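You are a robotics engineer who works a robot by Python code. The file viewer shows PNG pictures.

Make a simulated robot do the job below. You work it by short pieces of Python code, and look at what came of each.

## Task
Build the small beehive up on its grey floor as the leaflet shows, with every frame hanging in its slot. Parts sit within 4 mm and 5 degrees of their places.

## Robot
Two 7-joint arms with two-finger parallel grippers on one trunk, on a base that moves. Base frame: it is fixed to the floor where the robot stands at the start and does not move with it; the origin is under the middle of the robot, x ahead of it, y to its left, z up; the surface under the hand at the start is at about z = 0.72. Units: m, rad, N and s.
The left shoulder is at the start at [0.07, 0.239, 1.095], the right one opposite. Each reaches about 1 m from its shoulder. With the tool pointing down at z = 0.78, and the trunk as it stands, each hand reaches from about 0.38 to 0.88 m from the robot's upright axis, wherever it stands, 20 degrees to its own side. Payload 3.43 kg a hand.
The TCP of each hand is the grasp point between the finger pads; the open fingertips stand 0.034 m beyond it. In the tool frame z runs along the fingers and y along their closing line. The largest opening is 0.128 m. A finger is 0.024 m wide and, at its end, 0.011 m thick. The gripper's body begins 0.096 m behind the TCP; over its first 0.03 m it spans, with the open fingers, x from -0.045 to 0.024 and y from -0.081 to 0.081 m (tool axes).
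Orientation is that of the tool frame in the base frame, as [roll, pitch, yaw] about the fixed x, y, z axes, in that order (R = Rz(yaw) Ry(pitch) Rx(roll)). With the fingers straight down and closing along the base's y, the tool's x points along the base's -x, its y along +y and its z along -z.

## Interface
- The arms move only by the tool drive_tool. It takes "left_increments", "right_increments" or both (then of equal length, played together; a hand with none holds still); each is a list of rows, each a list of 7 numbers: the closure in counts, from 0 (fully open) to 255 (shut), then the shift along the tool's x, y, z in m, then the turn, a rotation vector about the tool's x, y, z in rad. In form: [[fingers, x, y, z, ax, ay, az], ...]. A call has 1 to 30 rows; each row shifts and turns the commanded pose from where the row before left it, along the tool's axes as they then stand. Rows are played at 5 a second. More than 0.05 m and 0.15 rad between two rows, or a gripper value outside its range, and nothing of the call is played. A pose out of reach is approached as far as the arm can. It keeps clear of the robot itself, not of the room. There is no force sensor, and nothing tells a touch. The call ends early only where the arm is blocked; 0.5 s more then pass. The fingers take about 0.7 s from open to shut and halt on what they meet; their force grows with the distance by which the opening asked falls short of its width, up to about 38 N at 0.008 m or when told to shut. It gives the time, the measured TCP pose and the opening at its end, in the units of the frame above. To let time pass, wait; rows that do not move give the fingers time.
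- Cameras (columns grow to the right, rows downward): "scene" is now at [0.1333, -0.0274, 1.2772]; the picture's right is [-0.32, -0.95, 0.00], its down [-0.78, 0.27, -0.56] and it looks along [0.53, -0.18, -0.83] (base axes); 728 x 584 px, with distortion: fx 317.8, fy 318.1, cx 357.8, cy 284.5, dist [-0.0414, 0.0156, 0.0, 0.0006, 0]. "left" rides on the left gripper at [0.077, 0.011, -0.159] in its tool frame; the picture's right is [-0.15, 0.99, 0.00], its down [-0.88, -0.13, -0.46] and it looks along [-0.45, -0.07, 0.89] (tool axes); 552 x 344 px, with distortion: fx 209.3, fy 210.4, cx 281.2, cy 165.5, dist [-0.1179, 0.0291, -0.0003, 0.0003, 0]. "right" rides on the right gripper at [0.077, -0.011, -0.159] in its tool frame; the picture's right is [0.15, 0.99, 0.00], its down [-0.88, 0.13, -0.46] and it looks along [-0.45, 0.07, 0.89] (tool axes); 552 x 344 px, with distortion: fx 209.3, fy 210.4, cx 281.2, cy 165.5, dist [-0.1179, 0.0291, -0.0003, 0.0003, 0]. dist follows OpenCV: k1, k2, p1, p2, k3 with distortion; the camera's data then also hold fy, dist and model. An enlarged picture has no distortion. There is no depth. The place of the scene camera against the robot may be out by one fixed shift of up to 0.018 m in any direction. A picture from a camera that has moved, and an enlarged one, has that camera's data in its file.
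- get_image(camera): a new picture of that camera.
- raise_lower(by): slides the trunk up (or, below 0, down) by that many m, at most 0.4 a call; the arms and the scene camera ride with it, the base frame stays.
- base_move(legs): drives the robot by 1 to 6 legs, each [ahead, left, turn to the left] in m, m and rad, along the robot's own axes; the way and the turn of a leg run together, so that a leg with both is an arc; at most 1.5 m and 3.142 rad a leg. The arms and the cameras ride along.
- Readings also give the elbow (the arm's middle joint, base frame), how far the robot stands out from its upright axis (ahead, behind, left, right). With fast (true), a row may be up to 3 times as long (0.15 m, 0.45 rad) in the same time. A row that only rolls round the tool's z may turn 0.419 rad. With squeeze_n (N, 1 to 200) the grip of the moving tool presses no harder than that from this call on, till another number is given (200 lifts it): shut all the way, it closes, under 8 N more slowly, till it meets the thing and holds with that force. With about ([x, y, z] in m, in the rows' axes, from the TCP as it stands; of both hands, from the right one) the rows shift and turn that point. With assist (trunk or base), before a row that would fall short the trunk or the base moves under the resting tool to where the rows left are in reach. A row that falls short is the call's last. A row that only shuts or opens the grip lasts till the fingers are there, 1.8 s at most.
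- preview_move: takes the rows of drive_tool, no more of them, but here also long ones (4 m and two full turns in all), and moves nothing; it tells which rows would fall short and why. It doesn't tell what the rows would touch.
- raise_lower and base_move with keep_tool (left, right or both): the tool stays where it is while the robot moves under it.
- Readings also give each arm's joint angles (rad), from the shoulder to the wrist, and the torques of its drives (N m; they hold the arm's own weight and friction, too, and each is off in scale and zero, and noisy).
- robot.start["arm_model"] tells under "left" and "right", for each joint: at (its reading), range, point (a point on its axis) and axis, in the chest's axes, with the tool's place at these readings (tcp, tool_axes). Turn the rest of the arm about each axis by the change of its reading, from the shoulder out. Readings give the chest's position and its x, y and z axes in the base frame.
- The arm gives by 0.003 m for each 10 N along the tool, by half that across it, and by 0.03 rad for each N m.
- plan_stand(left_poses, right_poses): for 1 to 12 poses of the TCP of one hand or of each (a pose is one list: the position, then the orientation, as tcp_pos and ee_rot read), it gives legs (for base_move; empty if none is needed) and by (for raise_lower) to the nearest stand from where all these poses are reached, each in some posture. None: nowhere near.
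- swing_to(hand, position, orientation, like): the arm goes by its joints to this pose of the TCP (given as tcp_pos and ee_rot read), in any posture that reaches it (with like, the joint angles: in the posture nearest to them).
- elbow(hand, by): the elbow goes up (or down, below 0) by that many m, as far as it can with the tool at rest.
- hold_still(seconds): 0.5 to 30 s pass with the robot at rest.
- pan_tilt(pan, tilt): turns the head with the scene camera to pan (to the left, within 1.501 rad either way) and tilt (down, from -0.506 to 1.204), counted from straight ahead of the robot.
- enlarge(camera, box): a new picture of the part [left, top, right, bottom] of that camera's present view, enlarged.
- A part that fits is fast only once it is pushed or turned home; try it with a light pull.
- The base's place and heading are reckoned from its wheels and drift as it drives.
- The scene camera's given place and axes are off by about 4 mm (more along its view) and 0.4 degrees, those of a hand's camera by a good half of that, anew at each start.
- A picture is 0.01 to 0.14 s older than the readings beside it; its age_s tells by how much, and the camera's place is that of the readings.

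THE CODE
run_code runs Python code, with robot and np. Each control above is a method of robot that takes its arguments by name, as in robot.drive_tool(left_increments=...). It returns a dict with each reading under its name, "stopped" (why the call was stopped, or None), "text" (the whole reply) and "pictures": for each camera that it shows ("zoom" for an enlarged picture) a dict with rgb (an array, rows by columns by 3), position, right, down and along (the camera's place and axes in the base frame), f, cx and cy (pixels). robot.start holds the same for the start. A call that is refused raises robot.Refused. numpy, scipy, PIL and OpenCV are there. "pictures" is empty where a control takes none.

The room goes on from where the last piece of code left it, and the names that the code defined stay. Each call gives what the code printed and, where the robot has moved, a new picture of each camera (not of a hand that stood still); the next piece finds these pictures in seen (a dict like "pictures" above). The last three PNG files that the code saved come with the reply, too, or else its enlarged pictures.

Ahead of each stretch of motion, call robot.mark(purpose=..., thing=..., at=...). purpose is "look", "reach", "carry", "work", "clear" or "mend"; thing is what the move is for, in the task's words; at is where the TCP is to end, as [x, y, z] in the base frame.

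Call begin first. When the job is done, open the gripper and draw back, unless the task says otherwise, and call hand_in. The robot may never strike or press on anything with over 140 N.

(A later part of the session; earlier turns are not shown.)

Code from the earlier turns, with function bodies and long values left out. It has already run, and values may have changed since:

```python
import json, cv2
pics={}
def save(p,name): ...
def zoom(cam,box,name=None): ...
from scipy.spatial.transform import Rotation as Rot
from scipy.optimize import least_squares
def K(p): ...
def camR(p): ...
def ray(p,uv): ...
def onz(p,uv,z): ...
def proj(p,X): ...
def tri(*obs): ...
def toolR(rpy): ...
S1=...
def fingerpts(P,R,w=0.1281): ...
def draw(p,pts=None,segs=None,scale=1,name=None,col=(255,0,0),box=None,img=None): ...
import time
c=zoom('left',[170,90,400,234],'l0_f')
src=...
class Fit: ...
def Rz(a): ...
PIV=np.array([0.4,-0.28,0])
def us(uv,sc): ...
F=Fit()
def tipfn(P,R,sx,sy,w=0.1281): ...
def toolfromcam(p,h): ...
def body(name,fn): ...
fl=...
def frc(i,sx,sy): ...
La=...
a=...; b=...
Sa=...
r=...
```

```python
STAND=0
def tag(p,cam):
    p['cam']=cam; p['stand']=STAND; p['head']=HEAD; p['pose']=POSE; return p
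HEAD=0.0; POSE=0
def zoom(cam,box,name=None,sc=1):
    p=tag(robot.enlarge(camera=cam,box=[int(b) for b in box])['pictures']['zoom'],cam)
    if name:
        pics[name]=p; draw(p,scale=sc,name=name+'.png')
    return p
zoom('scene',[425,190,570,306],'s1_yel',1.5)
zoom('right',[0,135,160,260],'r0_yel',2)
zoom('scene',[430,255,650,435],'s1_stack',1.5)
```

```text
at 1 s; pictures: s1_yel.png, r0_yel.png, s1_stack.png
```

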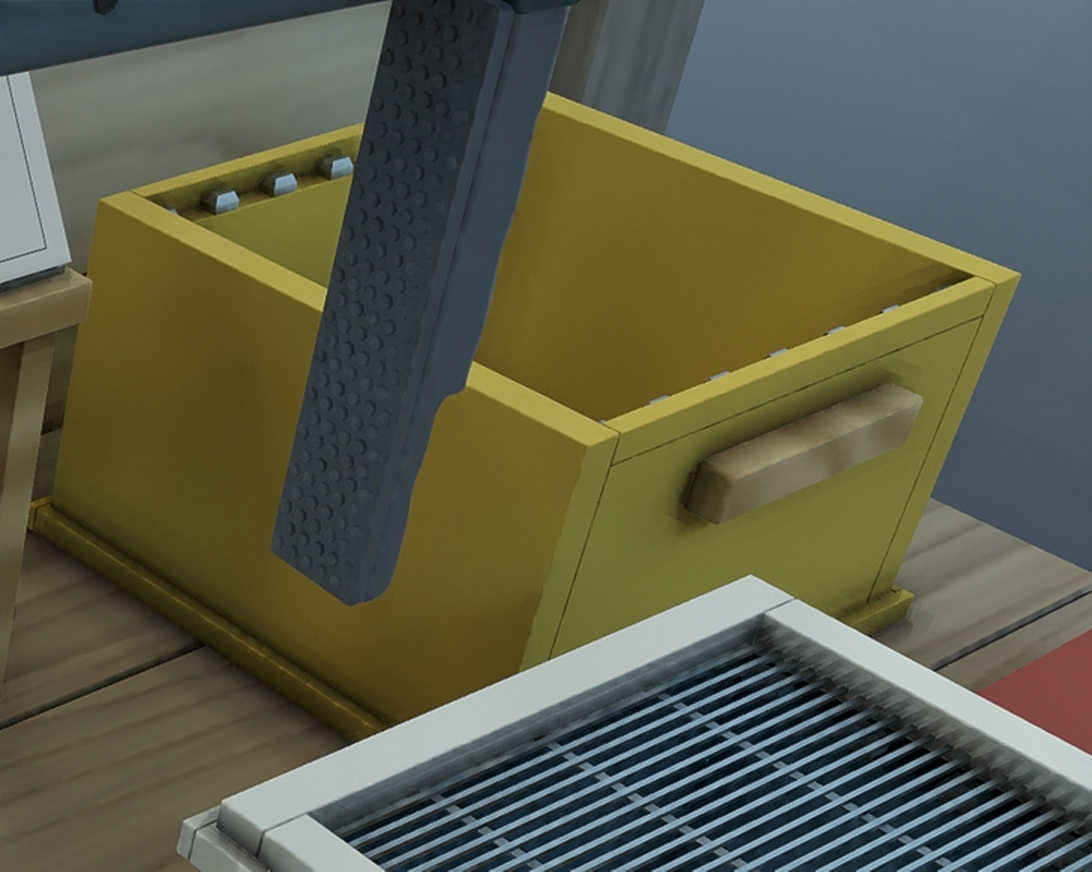

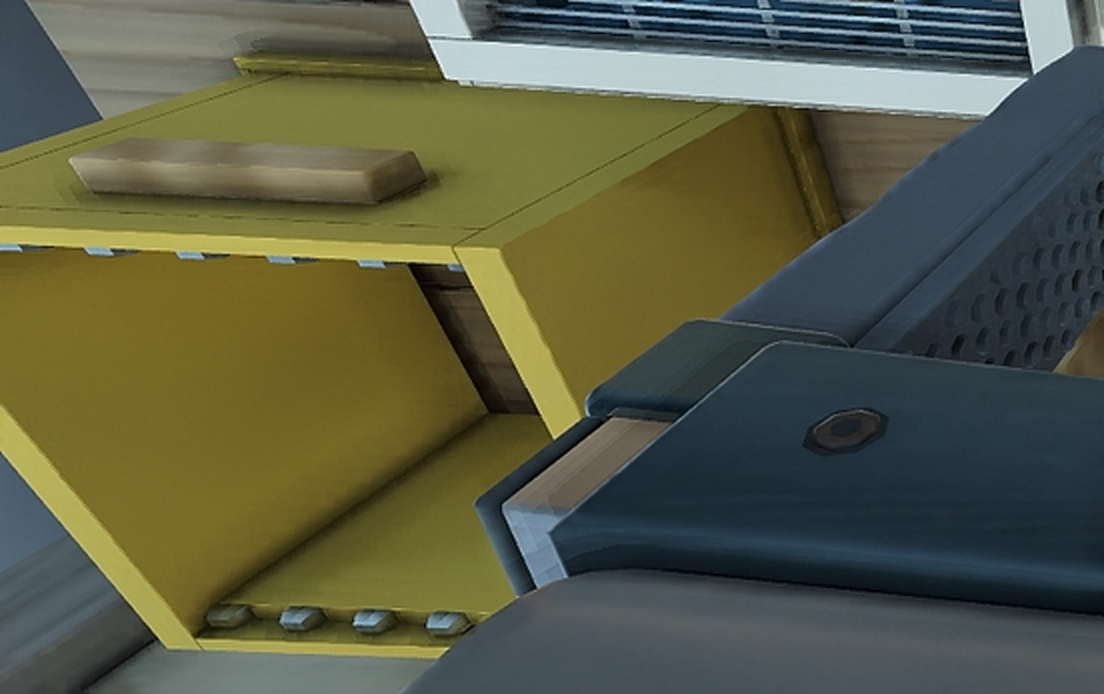

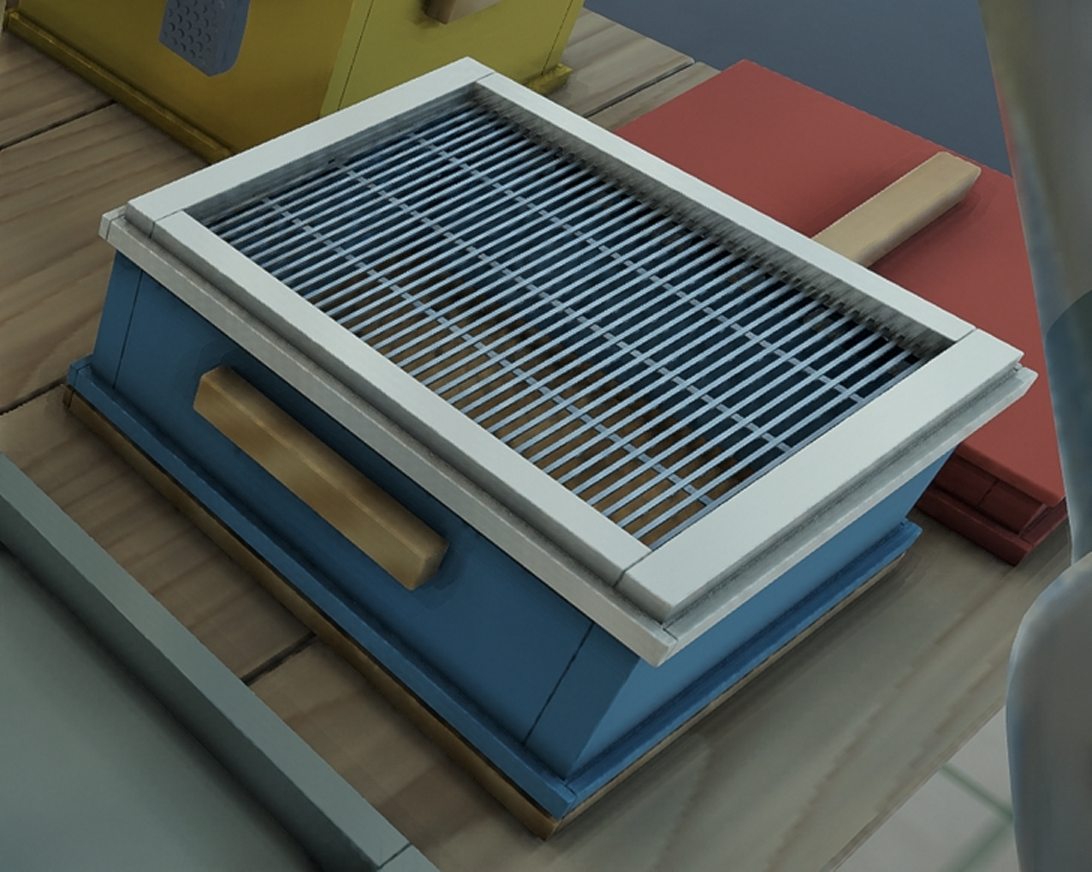

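```python
F.add('yel',[0.66,-0.85,-1.5,0.91]); F.add('yd',[0.266,0.25,0.015,0.008],[0.01,0.01,0.005,0.004])
def yc(sx,sy,ix=0,iy=0): return body('yel',lambda v:[sx*(v['yd'][0]/2-ix*v['yd'][2]),sy*(v['yd'][1]/2-iy*v['yd'][3]),0])
for uv,fn in [((586,447),yc(-1,-1)),((1020,274),yc(1,-1)),((101,199),yc(-1,1)),((620,433),yc(-1,-1,1)),((995,284),yc(1,-1,1)),((131,191),yc(-1,1,1)),((976,277),yc(1,-1,1,1))]:
    F.pts.append((pics['s1_yel'],fn,us(uv,1.5),1.2,'ys'))
for uv,fn in [((501,248),yc(-1,-1)),((453,246),yc(-1,-1,1)),((165,648),yc(1,1)),((200,649),yc(1,1,1))]:
    F.pts.append((pics['r0_yel'],fn,us(uv,2),1.2,'yr'))
F.add('exc',[0.40,-0.6,0.1,0.87]); F.add('ed',[0.266,0.25,0.018],[0.01,0.01,0.005])
def ec(sx,sy,i=0): return body('exc',lambda v:[sx*(v['ed'][0]/2-i*v['ed'][2]),sy*(v['ed'][1]/2-i*v['ed'][2]),0])
for uv,fn in [((127,203),ec(1,1)),((468,57),ec(1,-1)),((1024,355),ec(-1,-1)),((672,607),ec(-1,1)),((183,210),ec(1,1,1)),((476,82),ec(1,-1,1)),((957,343),ec(-1,-1,1)),((652,551),ec(-1,1,1))]:
    F.pts.append((pics['s1_stack'],fn,us(uv,1.5),1.2,'es'))
for uv,fn in [((155,288),ec(1,-1)),((165,273),ec(1,-1,1)),((359,286),ec(1,1,1)),((313,36),ec(-1,1,1)),((62,11),ec(-1,-1,1))]:
    F.pts.append((pics['r0_stack'],fn,us(uv,1),1.2,'er'))
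print(F.solve()); F.show([k for k in F.v if not k.startswith('fo')])
for (p,fn,uv,sg,tg),r in zip(F.pts,F.res(F.v,True)):
    if np.abs(r).max()>1.5: print(tg,uv,r*sg)
C=lambda n:F.cam(pics[n])
def vert(p,uv,X):
    # height at which the ray passes the vertical line through X
    o,d=ray(p,uv); t=((np.array(X[:2])-o[:2])@d[:2])/(d[:2]@d[:2]); return o+t*d
def loc(name,X): v=F.v[name]; return Rz(-v[2])@(np.array(X)-np.array([v[0],v[1],v[3]]))
print('floor FL bottom of rim',vert(C('s1_floor'),(309,477),body('floor',fl['FL'])(F.v)))
print('floor sLf',vert(C('s1_floor'),(387,411),body('floor',fl['sLf'])(F.v)),vert(C('s1_floor'),(508,309),body('floor',fl['sRf'])(F.v)))
print('floor BR inner',vert(C('s1_floor'),(333,58),body('floor',lambda v:[.1333-.018,-.1255+.018,0])(F.v)))
print('blue FL bottom',vert(C('s1_stack'),us((566,779),1.5),ec(-1,1)(F.v)))
print('yel near right bottom',vert(C('s1_yel'),us((893,586),1.5),yc(1,-1)(F.v)))
print('rack foot',tri((C('s1_rack'),(683,308)),(C('r0_f'),us((806,203),2))))
print('block',tri((C('r0_small'),(444,192)),(C('s0'),(99,424))),tri((C('r0_small'),(420,217)),(C('s0'),(101,418))))
print('plug',tri((C('r0_small'),(185,160)),(C('s0'),(215,387))))
draw(pics['s0'],scale=5,box=[80,360,260,450],name='a.png');
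```

```text
54.533952107099665
cam_scene [-0.0006  0.0006  0.0002 -0.0065  0.0016  0.0042] +- [0.0028 0.0028 0.0037 0.0016 0.0015 0.0006]
shift [ 0.0004  0.0054 -0.005 ] +- [0.0033 0.0031 0.0033]
cam_left [ 0.0001 -0.      0.0012 -0.0009  0.0002  0.0001] +- [0.0006 0.0007 0.001  0.0027 0.0024 0.0017]
cam_right [ 0.003  -0.0007 -0.001   0.0012  0.0013 -0.0034] +- [0.0005 0.0006 0.001  0.0016 0.0018 0.0014]
tip [0.0114 0.0339 0.0006] +- [0.0002 0.0007 0.0002]
floor [ 0.397  -0.2786  0.0929  0.7691] +- [0.0007 0.0006 0.0021 0.0015]
fd [0.2674 0.2521 0.0175 0.1207] +- [0.001  0.001  0.0005 0.0007]
rack [ 0.6391 -0.0722  0.0963  0.8797] +- [0.0008 0.0006 0.0018 0.001 ]
rd [0.0384 0.2297 0.0193] +- [0.0001 0.0006 0.0003]
yel [ 0.7695 -0.8257 -1.4771  0.8884] +- [0.0042 0.0054 0.0026 0.0034]
yd [0.2661 0.2483 0.0179 0.008 ] +- [0.0024 0.0019 0.0007 0.0008]
exc [ 0.4333 -0.6177  0.0735  0.8593] +- [0.001  0.0019 0.0021 0.0017]
ed [0.2671 0.2505 0.0182] +- [0.0011 0.0013 0.0004]
FL [306. 463.] [2.0354 0.0677]
es [637.8333 228.5   ] [-1.9984  0.9021]
er [62. 11.] [-11.1594   0.1098]
floor FL bottom of rim [ 0.2501 -0.1671  0.7481]
floor sLf [ 0.2569 -0.2316  0.7479] [ 0.2697 -0.351   0.7444]
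floor BR inner [ 0.5218 -0.3748  0.7383]
blue FL bottom [ 0.2902 -0.5028  0.7519]
yel near right bottom [ 0.6578 -0.9701  0.7383]
rack foot (array([ 0.5215, -0.1128,  0.7097]), [0.0027, 0.0027])
block (array([0.3416, 0.3253, 0.7568]), [0.0026, 0.0026]) (array([0.357 , 0.3328, 0.7456]), [0.0003, 0.0003])
plug (array([0.3477, 0.1532, 0.747 ]), [0.0013, 0.0013])
at 1 s; pictures: a.png
```

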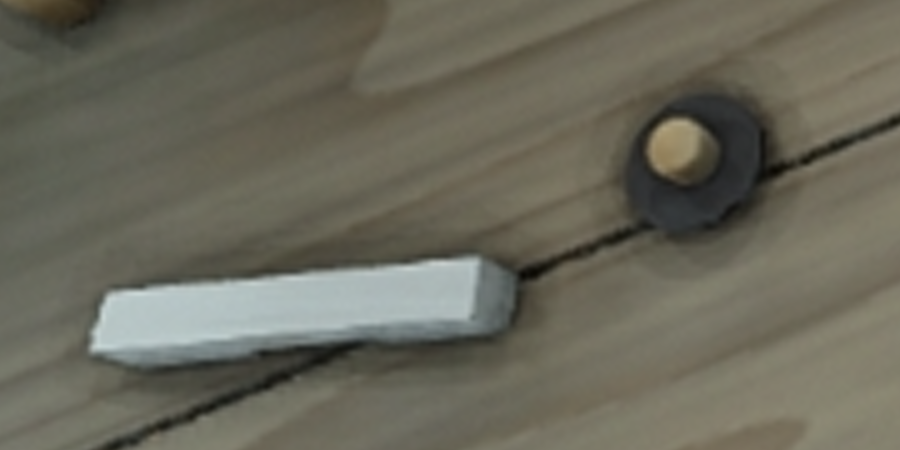

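```python
F.pts=[q for q in F.pts if not (q[4]=='er' and q[2][0]==62)]
s0,s1=C('s0'),C('s1')
print('front edge',[onz(s0,uv,0.72) for uv in [(410,438),(575,350),(683,292),(222,535)]],[onz(s1,uv,0.72) for uv in [(450,580),(635,402)]])
print('right end',onz(C('s1_stack'),us((695,62),1.5),0.72),onz(C('s1_yel'),us((935,498),1.5),0.72),onz(C('r0_yel'),us((30,0),2),0.72),onz(C('r0_yel'),us((105,118),2),0.72))
print('back edge',onz(C('l0_b'),us((858,527),2),0.72),onz(C('l0_b'),us((200,655),2),0.72),'left end',onz(C('l0_b'),us((950,0),2),0.72))
print('stand legs',onz(C('s1_rf'),us((420,657),1.5),0.72),onz(C('s1_rf'),us((452,648),1.5),0.72),onz(C('r0_f'),us((692,468),2),0.72))
leg=onz(C('s1_rf'),us((452,648),1.5),0.72)
print('stand top',vert(C('s1_rf'),us((530,150),1.5),leg))
for z in (0.89,0.90,0.91): print(z,onz(C('s1_rf'),us((563,100),1.5),z),onz(s1,(280,271),z),onz(s1,(251,235),z))
print('roof', [onz(C('s1_stack'),us(uv,1.5),0.765) for uv in [(745,60),(1053,506)]],[onz(C('s1_stack'),us(uv,1.5),0.72) for uv in [(1012,565)]])
print('leaflet top by tri', tri((s1,(280,271)),(C('l0'),(97,196))), tri((s1,(436,226)),(s0,(497,86))))
zoom('scene',[220,90,480,298],'s1_leaf',1.5)
draw(pics['s0'],scale=3,box=[200,380,560,584],name='a.png');
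```

```text
front edge [array([ 0.1773, -0.1238,  0.72  ]), array([ 0.2116, -0.4752,  0.72  ]), array([ 0.2411, -0.7816,  0.72  ]), array([0.1473, 0.174 , 0.72  ])] [array([ 0.1879, -0.2003,  0.72  ]), array([ 0.2358, -0.7294,  0.72  ])]
right end [ 0.6333 -1.0891  0.72  ] [ 0.7187 -1.0857  0.72  ] [ 0.6411 -1.0885  0.72  ] [ 0.7084 -1.0833  0.72  ]
back edge [0.8362 0.5686 0.72  ] [0.8774 0.0606 0.72  ] left end [0.5237 0.5339 0.72  ]
stand legs [ 0.7443 -0.5393  0.72  ] [ 0.7436 -0.5528  0.72  ] [ 0.7071 -0.1417  0.72  ]
stand top [ 0.7434 -0.5531  0.9196]
0.89 [ 0.8155 -0.6267  0.89  ] [ 0.7877 -0.1477  0.89  ] [ 1.005  -0.1211  0.89  ]
0.9 [ 0.7994 -0.6126  0.9   ] [ 0.7723 -0.1451  0.9   ] [ 0.9844 -0.1192  0.9   ]
0.91 [ 0.7833 -0.5984  0.91  ] [ 0.7569 -0.1425  0.91  ] [ 0.9637 -0.1172  0.91  ]
roof [array([ 0.5831, -1.0401,  0.765 ]), array([ 0.2809, -0.8083,  0.765 ])] [array([ 0.2801, -0.8153,  0.72  ])]
leaflet top by tri (array([ 0.7109, -0.1348,  0.9403]), [0.0003, 0.0003]) (array([ 0.7216, -0.5387,  0.9511]), [0.0004, 0.0004])
at 1 s; pictures: s1_leaf.png, a.png
```

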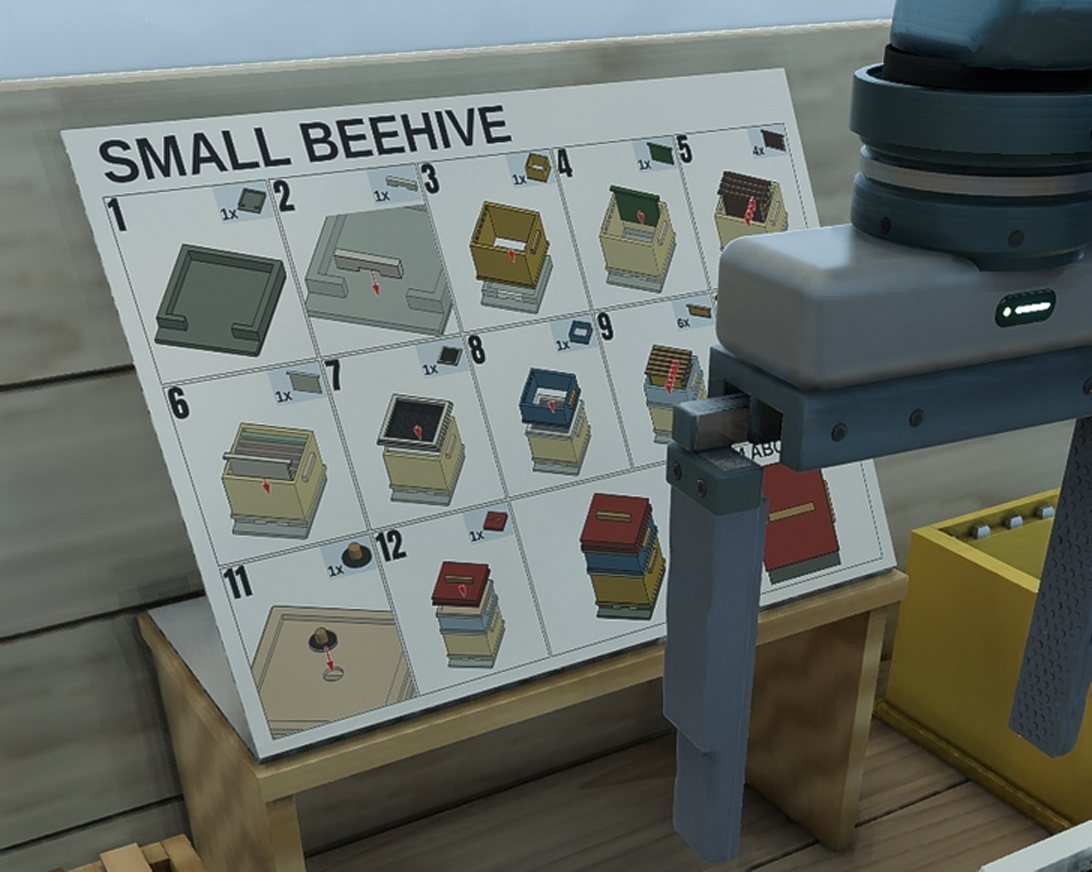

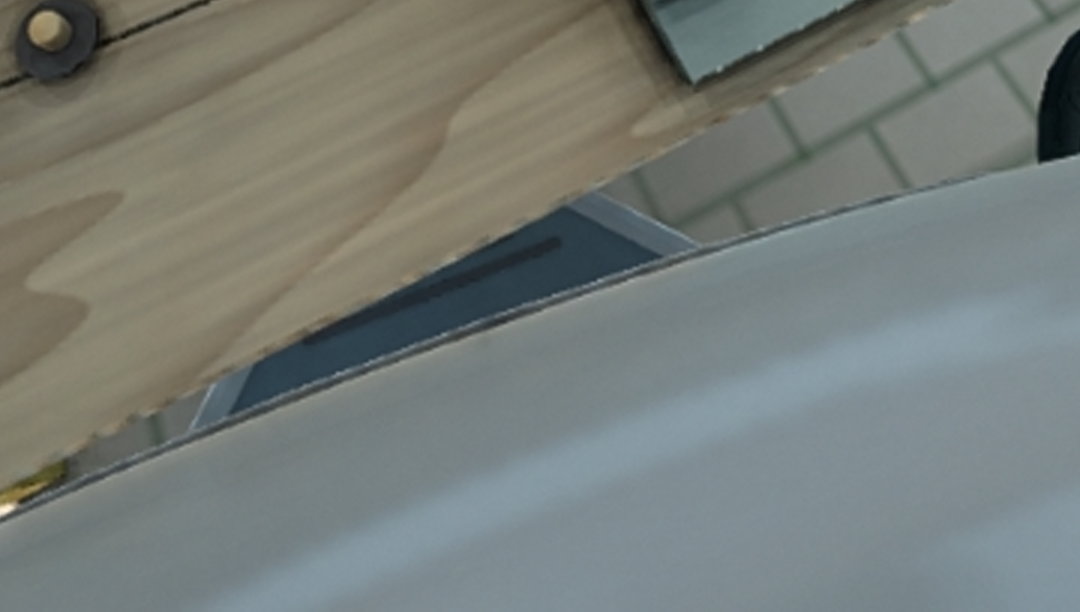

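```python
v=F.v['yel']
def onplane_local(p,uv,name,axis,val):
    o,d=ray(p,uv); ol=loc(name,o); dl=Rz(-F.v[name][2])@d; return ol+dl*(val-ol[axis])/dl[axis]
for uv in [(229,201),(286,182),(343,166)]: print('s',onplane_local(C('s1_yel'),us(uv,1.5),'yel',1,0.107))
for uv in [(226,612),(298,615),(371,618),(444,621)]: print('r',onplane_local(C('r0_yel'),us(uv,2),'yel',1,0.107))
print('ledge',onplane_local(C('s1_yel'),us((270,201),1.5),'yel',1,0.107), onplane_local(C('s1_yel'),us((611,465),1.5),'yel',1,-0.1245))
print('handle',[onplane_local(C('s1_yel'),us(uv,1.5),'yel',1,-0.1245) for uv in [(699,462),(686,510),(886,383)]])
AM=robot.start['arm_model']
def fk(h,q):
    m=AM[h]; P=np.array(m['tcp'],float); R=np.array(m['tool_axes'],float).T
    pts=[np.array(x,float) for x in m['point']]; axs=[np.array(a,float)/np.linalg.norm(a) for a in m['axis']]
    Tq=np.eye(3); t=np.zeros(3); J=[];A=[]
    for i in range(7):
        J.append(Tq@pts[i]+t); A.append(Tq@axs[i])
        Q=Rot.from_rotvec(axs[i]*(q[i]-m['at'][i])).as_matrix()
        t=t+Tq@(pts[i]-Q@pts[i]); Tq=Tq@Q
    return Tq@P+t,Tq@R,np.array(J),np.array(A)
print(fk('left',AM['left']['at'])[:2])
def Rdown(yaw): return Rz(yaw)@np.diag([-1.,1,-1])
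def track(h,q,poses,base=(0,0,0),lift=0.0,steps=None):
    # follow poses (world) with damped IK, pushing away from the limits; returns q, error and limit margin for each
    lo,hi=np.array(AM[h]['range']).T; q=np.clip(np.array(q,float),lo,hi); out=[]
    B=Rz(base[2]); c=np.array([base[0],base[1],0])+B@np.array([0.005,0,1.094+lift])
    for P,R in poses:
        Pc=B.T@(P-c); Rc=B.T@R
        for it in range(150):
            p,r,J,A=fk(h,q); e=np.r_[Pc-p,0.3*Rot.from_matrix(Rc@r.T).as_rotvec()]
            if np.linalg.norm(e)<3e-4 and it>12: break
            n=np.linalg.norm(e); e=e*min(1,0.04/max(n,1e-9))
            Jm=np.vstack([np.cross(A,p-J).T,0.3*A.T])
            u=(2*q-lo-hi)/(hi-lo); g=-0.03*u**5*3
            Ji=Jm.T@np.linalg.inv(Jm@Jm.T+1e-4*np.eye(6))
            q=np.clip(q+Ji@e+(np.eye(7)-Ji@Jm)@g,lo,hi)
        p,r,J,A=fk(h,q)
        out.append((q.copy(),np.linalg.norm(np.r_[Pc-p,0.3*Rot.from_matrix(Rc@r.T).as_rotvec()]),np.minimum(q-lo,hi-q).min(),B@J[3]+c))
    return out
qL=AM['left']['at'];qR=AM['right']['at']
hive=lambda x,y,z: np.array([0.397,-0.2786,z])+Rz(0.093)@np.array([x,y,0])
rk=lambda i,z: np.array([0.639,-0.072,z])+Rz(0.096)@np.array([0,i*0.0384,0])
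for base in [(-0.05,-0.1,0),(-0.05,-0.2,0.096),(-0.1,-0.15,0),(-0.05,-0.15,-0.2)]:
  for lift in (0.15,0.25):
    for sg in (1,-1):
        o=track('left',qL,[(rk(11,0.9),Rdown(.096)),(rk(11,1.13),Rdown(.096)),(hive(0.1,0.1,1.13),Rdown(sg*0.8)),(hive(0.09,0,1.13),Rdown(.093+sg*np.pi/2)),(hive(-0.09,0,1.18),Rdown(.093+sg*np.pi/2)),(hive(-0.09,0,0.95),Rdown(.093+sg*np.pi/2))],base,lift)
        print(base,lift,sg,[(round(e,3),round(m,2)) for q,e,m,el in o],o[-1][0])
```

```text
s [-0.0724  0.107  -0.0081]
s [-0.0377  0.107  -0.0071]
s [-0.0016  0.107  -0.0077]
r [ 0.1044  0.107  -0.0087]
r [ 0.0692  0.107  -0.0085]
r [ 0.0334  0.107  -0.0083]
r [-0.0024  0.107  -0.0081]
ledge [-0.0457  0.107  -0.0143] [-0.1148 -0.1245 -0.0131]
handle [array([-0.0572, -0.1245, -0.0294]), array([-0.0547, -0.1245, -0.0513]), array([ 0.0588, -0.1245, -0.0285])]
(array([ 0.6533,  0.1412, -0.0806]), array([[-1.    , -0.0011,  0.0074],
       [-0.0011,  1.    , -0.0004],
       [-0.0074, -0.0005, -1.    ]]))
(-0.05, -0.1, 0) 0.15 1 [(np.float64(0.0), np.float64(0.5)), (np.float64(0.0), np.float64(0.17)), (np.float64(0.0), np.float64(0.4)), (np.float64(0.002), np.float64(0.0)), (np.float64(0.013), np.float64(0.0)), (np.float64(0.094), np.float64(0.0))] [ 2.401  -0.4014 -2.3332  1.8764  2.6165 -0.4167  3.002 ]
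(-0.05, -0.1, 0) 0.15 -1 [(np.float64(0.0), np.float64(0.5)), (np.float64(0.0), np.float64(0.17)), (np.float64(0.0), np.float64(0.35)), (np.float64(0.0), np.float64(0.3)), (np.float64(0.0), np.float64(0.24)), (np.float64(0.0), np.float64(0.18))] [ 1.6519 -0.2197 -1.8001  1.8493  1.5843 -1.3105  0.5797]
(-0.05, -0.1, 0) 0.25 1 [(np.float64(0.0), np.float64(0.66)), (np.float64(0.0), np.float64(0.31)), (np.float64(0.0), np.float64(0.38)), (np.float64(0.01), np.float64(0.0)), (np.float64(0.013), np.float64(0.0)), (np.float64(0.173), np.float64(0.0))] [ 2.2344 -0.4014 -2.5431  1.8554  2.6507 -0.2009  3.002 ]
(-0.05, -0.1, 0) 0.25 -1 [(np.float64(0.0), np.float64(0.66)), (np.float64(0.0), np.float64(0.31)), (np.float64(0.0), np.float64(0.39)), (np.float64(0.0), np.float64(0.3)), (np.float64(0.0), np.float64(0.22)), (np.float64(0.0), np.float64(0.18))] [ 1.4144 -0.2165 -1.8834  1.7744  1.3636 -1.3318  0.5615]
(-0.05, -0.2, 0.096) 0.15 1 [(np.float64(0.0), np.float64(0.51)), (np.float64(0.0), np.float64(0.18)), (np.float64(0.0), np.float64(0.38)), (np.float64(0.0), np.float64(0.0)), (np.float64(0.005), np.float64(0.0)), (np.float64(0.065), np.float64(0.0))] [ 2.4425 -0.4014 -2.3831  2.0623  2.5575 -0.2806  3.002 ]
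(-0.05, -0.2, 0.096) 0.15 -1 [(np.float64(0.0), np.float64(0.51)), (np.float64(0.0), np.float64(0.18)), (np.float64(0.0), np.float64(0.35)), (np.float64(0.0), np.float64(0.39)), (np.float64(0.0), np.float64(0.38)), (np.float64(0.0), np.float64(0.31))] [ 1.6599 -0.0889 -1.8169  2.0527  1.5361 -1.3032  0.5609]
(-0.05, -0.2, 0.096) 0.25 1 [(np.float64(0.0), np.float64(0.66)), (np.float64(0.0), np.float64(0.32)), (np.float64(0.0), np.float64(0.37)), (np.float64(0.004), np.float64(0.0)), (np.float64(0.004), np.float64(0.0)), (np.float64(0.15), np.float64(0.0))] [ 2.2704 -0.4014 -2.5656  2.0189  2.6753 -0.0571  2.9116]
(-0.05, -0.2, 0.096) 0.25 -1 [(np.float64(0.0), np.float64(0.66)), (np.float64(0.0), np.float64(0.32)), (np.float64(0.0), np.float64(0.38)), (np.float64(0.0), np.float64(0.42)), (np.float64(0.0), np.float64(0.35)), (np.float64(0.0), np.float64(0.32))] [ 1.4241 -0.0839 -1.9091  1.9753  1.3058 -1.3332  0.5414]
(-0.1, -0.15, 0) 0.15 1 [(np.float64(0.0), np.float64(0.51)), (np.float64(0.0), np.float64(0.18)), (np.float64(0.0), np.float64(0.35)), (np.float64(0.0), np.float64(0.0)), (np.float64(0.007), np.float64(0.0)), (np.float64(0.034), np.float64(0.0))] [ 2.32   -0.4014 -2.4234  1.8841  2.5263 -0.4349  3.002 ]
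(-0.1, -0.15, 0) 0.15 -1 [(np.float64(0.0), np.float64(0.51)), (np.float64(0.0), np.float64(0.18)), (np.float64(0.0), np.float64(0.33)), (np.float64(0.0), np.float64(0.37)), (np.float64(0.0), np.float64(0.37)), (np.float64(0.0), np.float64(0.33))] [ 1.6345 -0.0675 -1.7971  1.8805  1.5658 -1.3311  0.463 ]
(-0.1, -0.15, 0) 0.25 1 [(np.float64(0.0), np.float64(0.67)), (np.float64(0.0), np.float64(0.32)), (np.float64(0.0), np.float64(0.36)), (np.float64(0.003), np.float64(0.0)), (np.float64(0.007), np.float64(0.0)), (np.float64(0.096), np.float64(0.0))] [ 2.151  -0.4014 -2.5656  1.8286  2.5158 -0.248   3.002 ]
(-0.1, -0.15, 0) 0.25 -1 [(np.float64(0.0), np.float64(0.67)), (np.float64(0.0), np.float64(0.32)), (np.float64(0.0), np.float64(0.37)), (np.float64(0.0), np.float64(0.4)), (np.float64(0.0), np.float64(0.36)), (np.float64(0.0), np.float64(0.33))] [ 1.4153 -0.0681 -1.8637  1.8055  1.353  -1.3363  0.4438]
(-0.05, -0.15, -0.2) 0.15 1 [(np.float64(0.0), np.float64(0.6)), (np.float64(0.0), np.float64(0.11)), (np.float64(0.0), np.float64(0.32)), (np.float64(0.006), np.float64(0.0)), (np.float64(0.012), np.float64(0.0)), (np.float64(0.037), np.float64(0.0))] [ 2.4402 -0.4014 -2.5234  2.1315  2.7406 -0.1993  3.002 ]
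(-0.05, -0.15, -0.2) 0.15 -1 [(np.float64(0.0), np.float64(0.6)), (np.float64(0.0), np.float64(0.11)), (np.float64(0.0), np.float64(0.29)), (np.float64(0.0), np.float64(0.36)), (np.float64(0.0), np.float64(0.47)), (np.float64(0.0), np.float64(0.38))] [ 1.6408  0.076  -1.8156  2.1286  1.507  -1.3296  0.7733]
(-0.05, -0.15, -0.2) 0.25 1 [(np.float64(0.0), np.float64(0.79)), (np.float64(0.0), np.float64(0.32)), (np.float64(0.0), np.float64(0.31)), (np.float64(0.008), np.float64(0.0)), (np.float64(0.009), np.float64(0.0)), (np.float64(0.114), np.float64(0.0))] [ 2.2426 -0.4014 -2.5656  2.0636  2.7914 -0.0242  2.9683]
(-0.05, -0.15, -0.2) 0.25 -1 [(np.float64(0.0), np.float64(0.79)), (np.float64(0.0), np.float64(0.32)), (np.float64(0.0), np.float64(0.32)), (np.float64(0.0), np.float64(0.42)), (np.float64(0.0), np.float64(0.39)), (np.float64(0.0), np.float64(0.46))] [ 1.4098  0.0811 -1.8902  2.0492  1.2735 -1.3555  0.7479]
at 1 s; pictures: none, as the robot has not moved
```

```python
ST={}
def upd(r):
    global HEAD,POSE
    for k in r:
        if k not in('pictures','text'): ST[k]=r[k]
    HEAD=ST['robot x, y, heading'][2]; POSE+=1
    return r
def tcp(h): return np.array(ST[h+'_tcp_pos'],float),toolR(ST[h+'_ee_rot'])
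def yawof(R): return np.arctan2(-R[0,1],R[1,1])
def tiltof(R): return Rot.from_matrix(R@Rdown(yawof(R)).T).as_rotvec()[:2]
def brief(hs=('left','right')):
    print('t',ST['t'],'stopped',ST['stopped'],'base',ST['robot x, y, heading'],'chest',ST['chest position'])
    for h in hs:
        P,R=tcp(h); print(' ',h,P,'yaw %.4f'%yawof(R),'tilt',tiltof(R),'w',ST[h+'_grip_width'],'q',ST[h+'_joint angles'],'el',ST[h+'_elbow'])
robot.mark(purpose='reach',thing='entrance block',at=[0.6623,0.1392,1.0083])
upd(robot.raise_lower(by=0.225,keep_tool='both')); brief()
upd(robot.pan_tilt(pan=0.0,tilt=1.1)); brief()
```

```text
t 5.1 stopped None base [-0.002, -0.0011, -0.001] chest [0.0055, -0.0002, 1.3185]
  left [0.6615 0.1396 1.0074] yaw 0.0016 tilt [0.0026 0.004 ] w 0.1281 q [1.25, 0.464, -1.248, 1.532, 1.272, -1.728, 0.998] el [0.4514, 0.4018, 1.2033]
  right [ 0.4329 -0.293   1.0817] yaw -0.0016 tilt [-0.0006  0.004 ] w 0.1281 q [1.347, 1.075, -1.29, 2.361, -1.587, 1.703, -1.873] el [0.296, -0.5998, 1.276]
t 6.4 stopped None base [-0.002, -0.0011, -0.001] chest [0.0057, -0.0002, 1.3184]
  left [0.6628 0.1394 1.0068] yaw 0.0036 tilt [0.0026 0.002 ] w 0.1281 q [1.25, 0.464, -1.246, 1.532, 1.272, -1.728, 0.998] el [0.4514, 0.4018, 1.2033]
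  right [ 0.4332 -0.2931  1.0822] yaw -0.0016 tilt [0.0016 0.003 ] w 0.1281 q [1.349, 1.075, -1.29, 2.361, -1.587, 1.705, -1.873] el [0.2942, -0.6039, 1.2752]
at 6 s; pictures: scene
```

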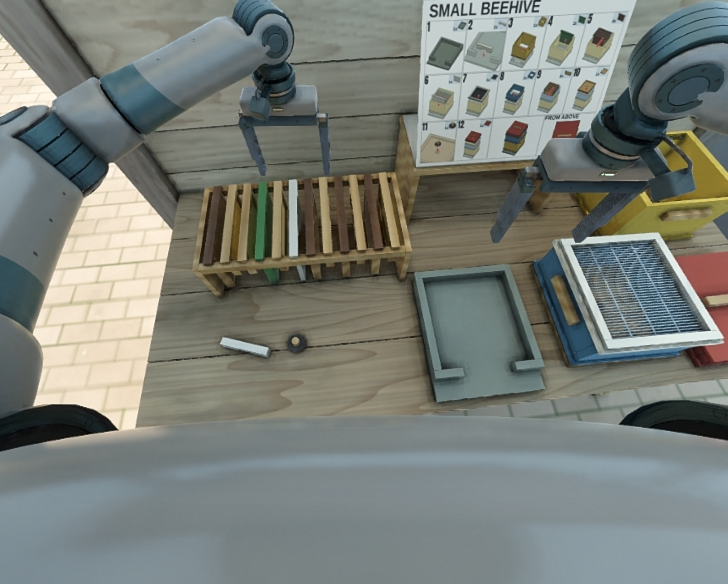

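```python
pics['s2']=tag(seen['scene'],'scene')
zoom('scene',[520,55,620,135],'a',1.4)
zoom('scene',[490,105,600,170],'b',1.4)
zoom('scene',[415,110,500,172],'c',1.4)
```

```text
at 6 s; pictures: a.png, b.png, c.png
```

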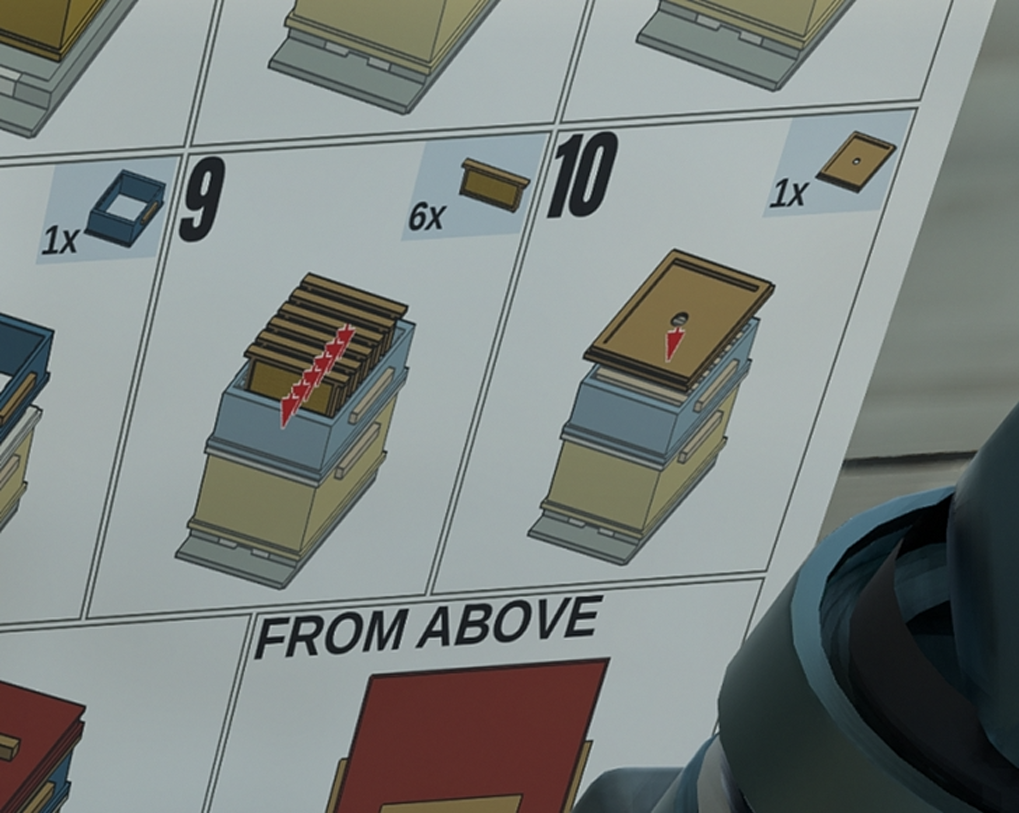

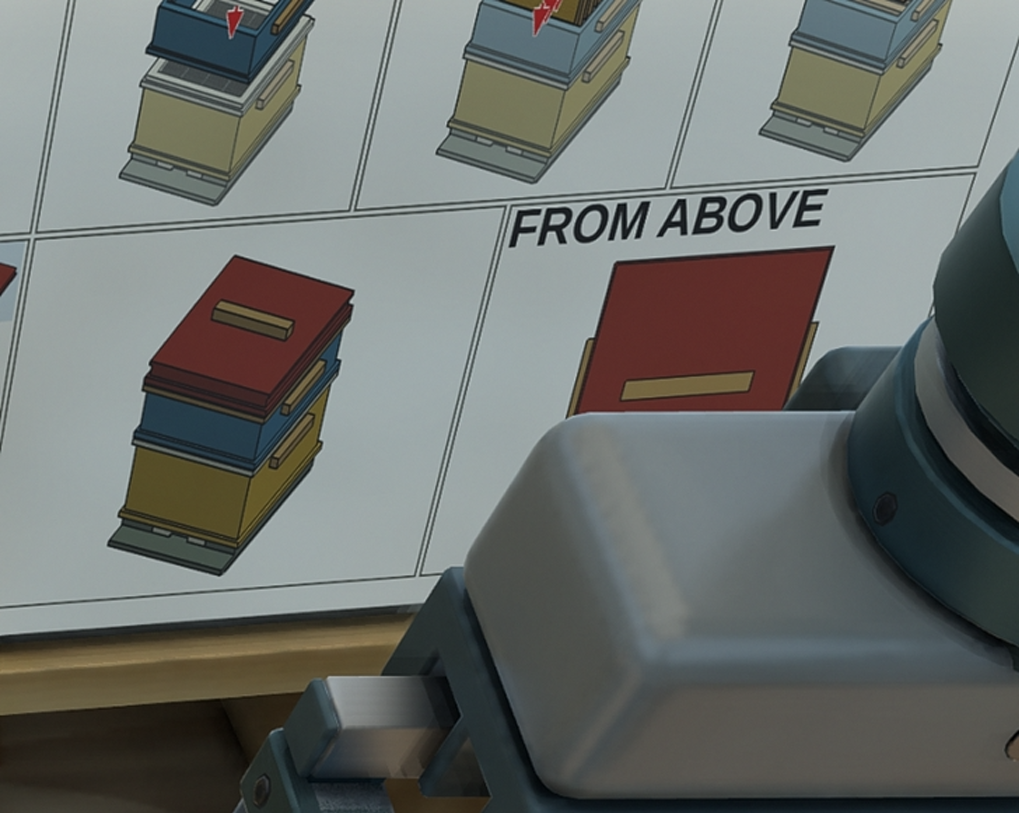

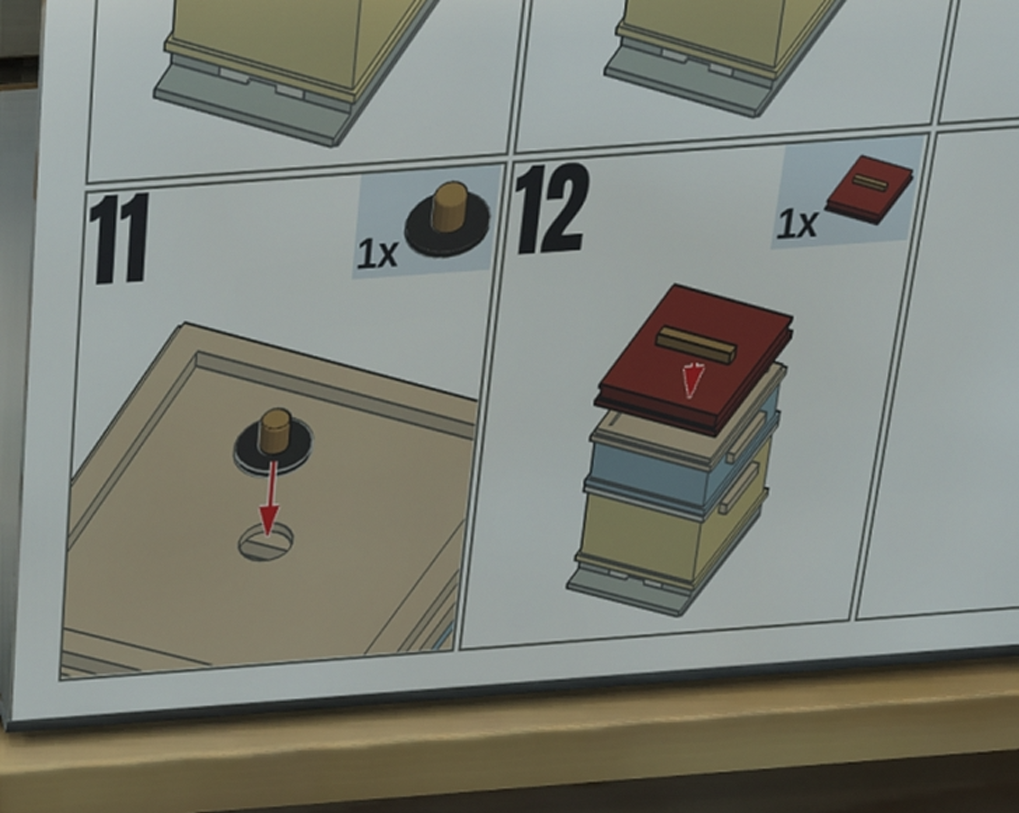

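```python
zoom('scene',[205,305,325,385],'s2_small',1.5)
zoom('scene',[395,255,565,410],'s2_floor',1.5)
zoom('scene',[185,160,420,305],'s2_rack',1.5)
```

```text
at 6 s; pictures: s2_small.png, s2_floor.png, s2_rack.png
```

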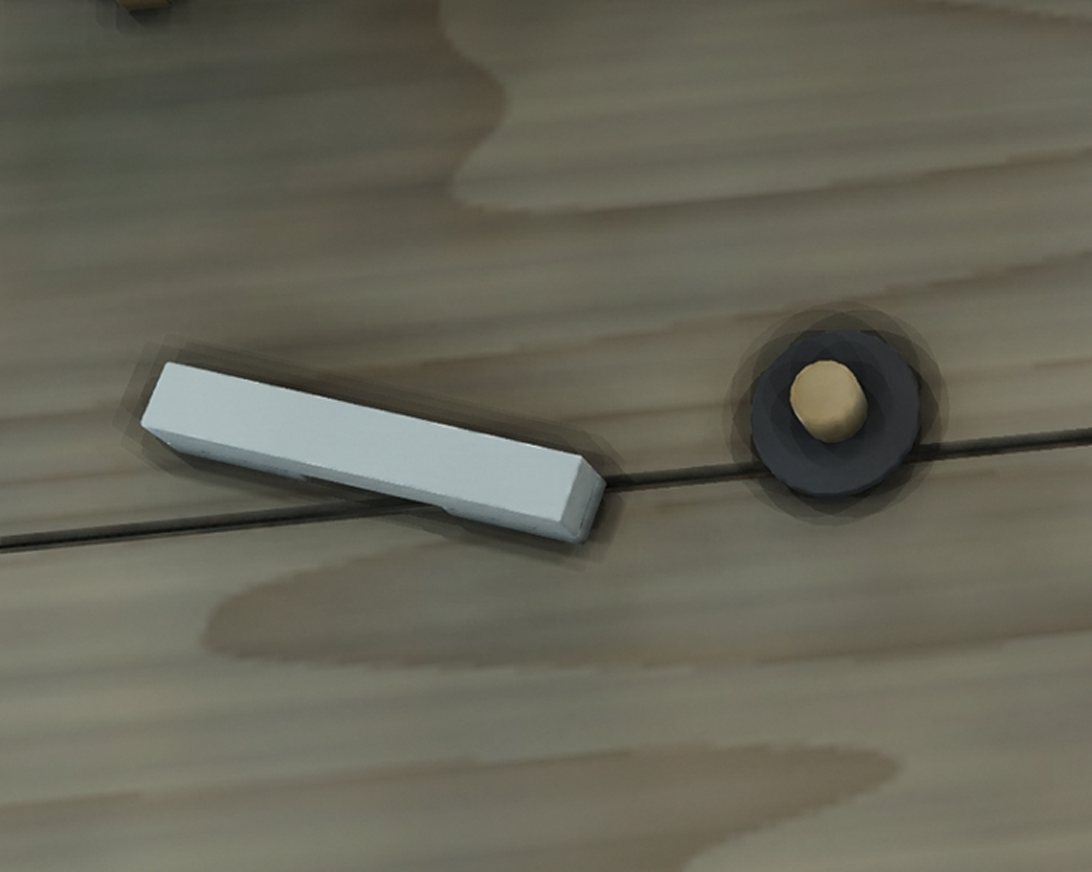

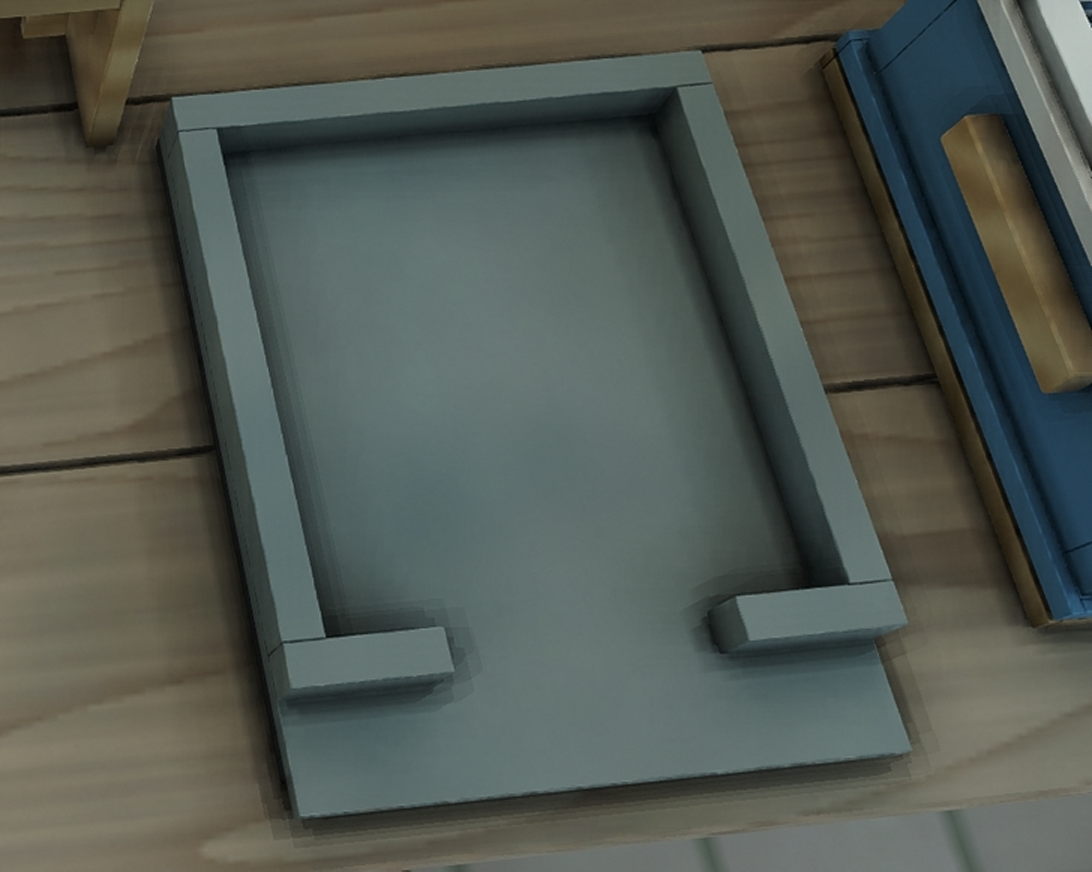

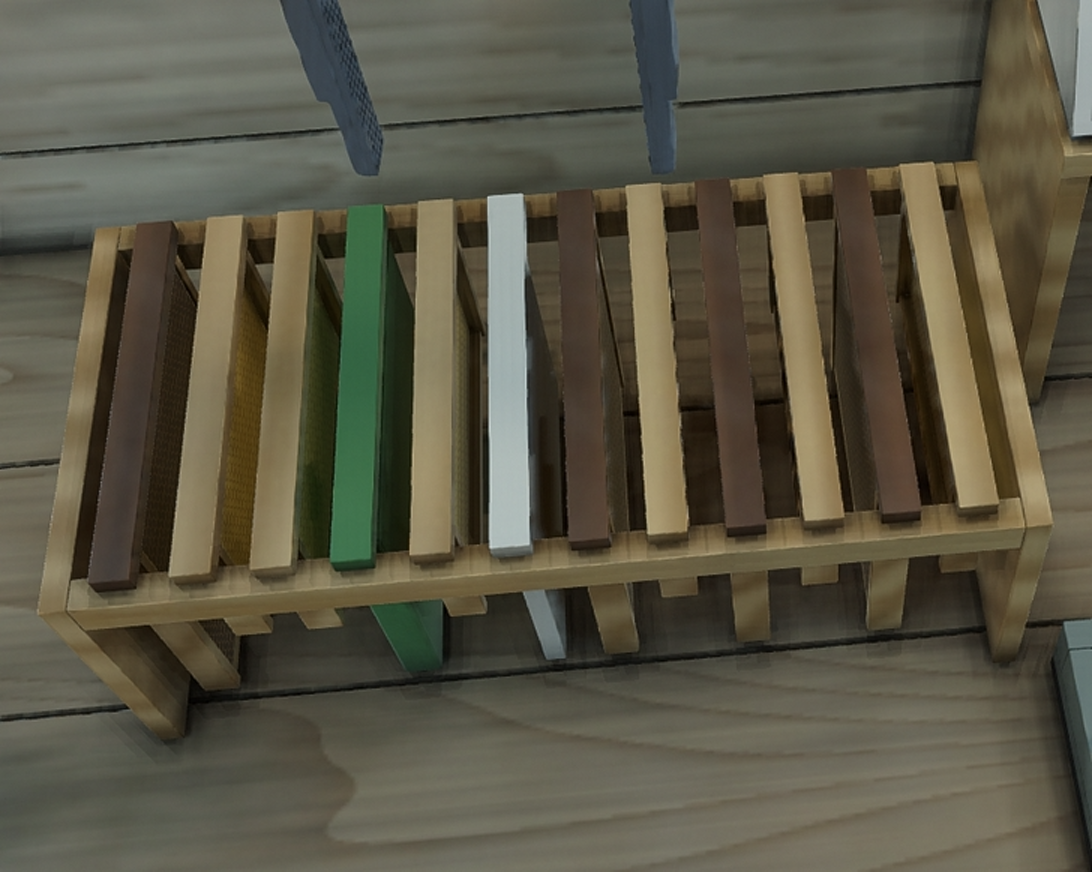

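```python
for k,p in pics.items():
    if k[:2] in('s0','s1','r0','l0') or k[0]=='z': p['pose']=k[:2]; p['head']=0.0
    elif k[:2]=='s2': p['pose']='s2'
def addpose(name,sp=0.0004,sr=0.0012):
    if 'pose_'+str(name) not in F.v: F.add('pose_'+str(name),np.zeros(6),[sp]*3+[sr]*3)
for k in('s1','s2','r0','l0'): addpose(k)
def PT(pn,fn,uv,sc=1,sg=1.2,tg=None): F.pts.append((pics[pn],fn,us(uv,sc),sg,tg or pn))
for n,uv in [('BL',(172,98)),('BR',(700,50)),('FR',(906,623)),('FL',(289,688)),('sLb',(444,627)),('sLf',(454,672)),('sRb',(735,596)),('sRf',(748,639))]: PT('s2_floor',body('floor',fl[n]),uv,1.5)
Sb={0:((958,506),(998,503),(899,165),(933,163)),2:((804,521),(845,518),(764,175),(798,173)),4:((647,534),(688,531),(626,185),(661,183)),6:((489,547),(532,544),(487,196),(523,194)),7:((409,555),(452,552),(418,201),(454,199)),8:((330,562),(373,559),(349,207),(384,205)),9:((249,569),(293,566),(278,212),(314,210)),10:((168,577),(212,574),(207,217),(244,215)),11:((87,584),(131,581),(136,223),(173,221))}
for i,q in Sb.items():
    for uv,(sx,sy) in zip(q,[(-1,1),(-1,-1),(1,1),(1,-1)]): PT('s2_rack',frc(i,sx,sy),uv,1.5)
F.add('blk',[0.335,0.275,-0.25,0.748]); F.add('bd',[0.018,0.117],[0.002,0.004])
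def bc(sx,sy): return body('blk',lambda v:[sx*v['bd'][0]/2,sy*v['bd'][1]/2,0])
for uv,s in [((167,362),(1,1)),((141,425),(-1,1)),((582,456),(1,-1)),((559,520),(-1,-1))]: PT('s2_small',bc(*s),uv,1.5)
for uv,s in [((420,217),(1,1)),((444,192),(-1,1)),((293,148),(1,-1)),((314,122),(-1,-1))]: PT('r0_small',bc(*s),uv,1,1.5)
def report(th=1.5):
    for (p,fn,uv,sg,tg),r in zip(F.pts,F.res(F.v,True)):
        if np.abs(r).max()>th: print(tg,uv,r*sg)
t0=time.time();print(F.solve(),time.time()-t0); F.show([k for k in F.v if not k.startswith('fo')]); report()
print('block bottom',vert(C('s2_small'),us((606,483),1.5),bc(1,-1)(F.v)),vert(C('s2_small'),us((584,545),1.5),bc(-1,-1)(F.v)))
print('floor board',vert(C('s2_floor'),us((708,612),1.5),body('floor',fl['sRb'])(F.v)),vert(C('s2_floor'),us((720,654),1.5),body('floor',fl['sRf'])(F.v)),vert(C('s2_floor'),us((655,118),1.5),body('floor',lambda v:[.1335-.018,-.1255+.018,0])(F.v)))
```

```text
48.202097875232184 13.434019088745117
cam_scene [ 0.0007 -0.0008 -0.0007 -0.0055  0.0013  0.0044] +- [0.0023 0.0018 0.0023 0.0016 0.0016 0.0011]
shift [ 0.0008  0.0064 -0.0068] +- [0.0017 0.0025 0.0025]
cam_left [ 0.0001 -0.      0.001  -0.0011  0.0002  0.0005] +- [0.0007 0.0008 0.001  0.0027 0.0024 0.0018]
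cam_right [ 0.0027 -0.0011 -0.0008 -0.0003  0.0018 -0.0031] +- [0.0006 0.0007 0.001  0.0018 0.0018 0.0015]
tip [0.0114 0.0339 0.0006] +- [0.0002 0.0007 0.0002]
floor [ 0.3972 -0.2786  0.0935  0.7694] +- [0.0006 0.0005 0.0017 0.0014]
fd [0.2672 0.2518 0.0174 0.1204] +- [0.0008 0.0008 0.0004 0.0006]
rack [ 0.6391 -0.0721  0.096   0.8797] +- [0.0008 0.0005 0.0014 0.001 ]
rd [0.0384 0.2298 0.0197] +- [0.0001 0.0005 0.0002]
yel [ 0.7676 -0.8226 -1.4769  0.8902] +- [0.0041 0.0054 0.0026 0.0033]
yd [0.2651 0.2474 0.0178 0.008 ] +- [0.0024 0.0019 0.0007 0.0008]
exc [ 0.4338 -0.6183  0.0749  0.8592] +- [0.001  0.0021 0.0021 0.0018]
ed [0.267  0.2512 0.018 ] +- [0.0011 0.0014 0.0004]
pose_s1 [-0.0001  0.      0.     -0.0001  0.0005  0.0003] +- [0.0004 0.0004 0.0004 0.001  0.001  0.0009]
pose_s2 [ 0.0001 -0.     -0.      0.0001 -0.0001 -0.0007] +- [0.0004 0.0004 0.0004 0.001  0.001  0.0009]
pose_r0 [-0.0001  0.0001  0.      0.     -0.      0.0006] +- [0.0004 0.0004 0.0004 0.0011 0.0011 0.0011]
pose_l0 [ 0.      0.     -0.      0.     -0.0002 -0.    ] +- [0.0004 0.0004 0.0004 0.0012 0.0012 0.0011]
blk [ 0.3349  0.2752 -0.2272  0.7477] +- [0.0008 0.0011 0.0036 0.0023]
bd [0.0174 0.117 ] +- [0.0004 0.0006]
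FL [306. 463.] [ 2.1221 -0.4225]
sLf [390. 398.] [-0.0778 -1.8947]
block bottom [0.33   0.2164 0.7211] [0.3131 0.2203 0.7214]
floor board [ 0.2865 -0.3497  0.7438] [ 0.2695 -0.3511  0.7431] [ 0.5205 -0.3767  0.7426]
at 6 s; pictures: none, as the robot has not moved
```

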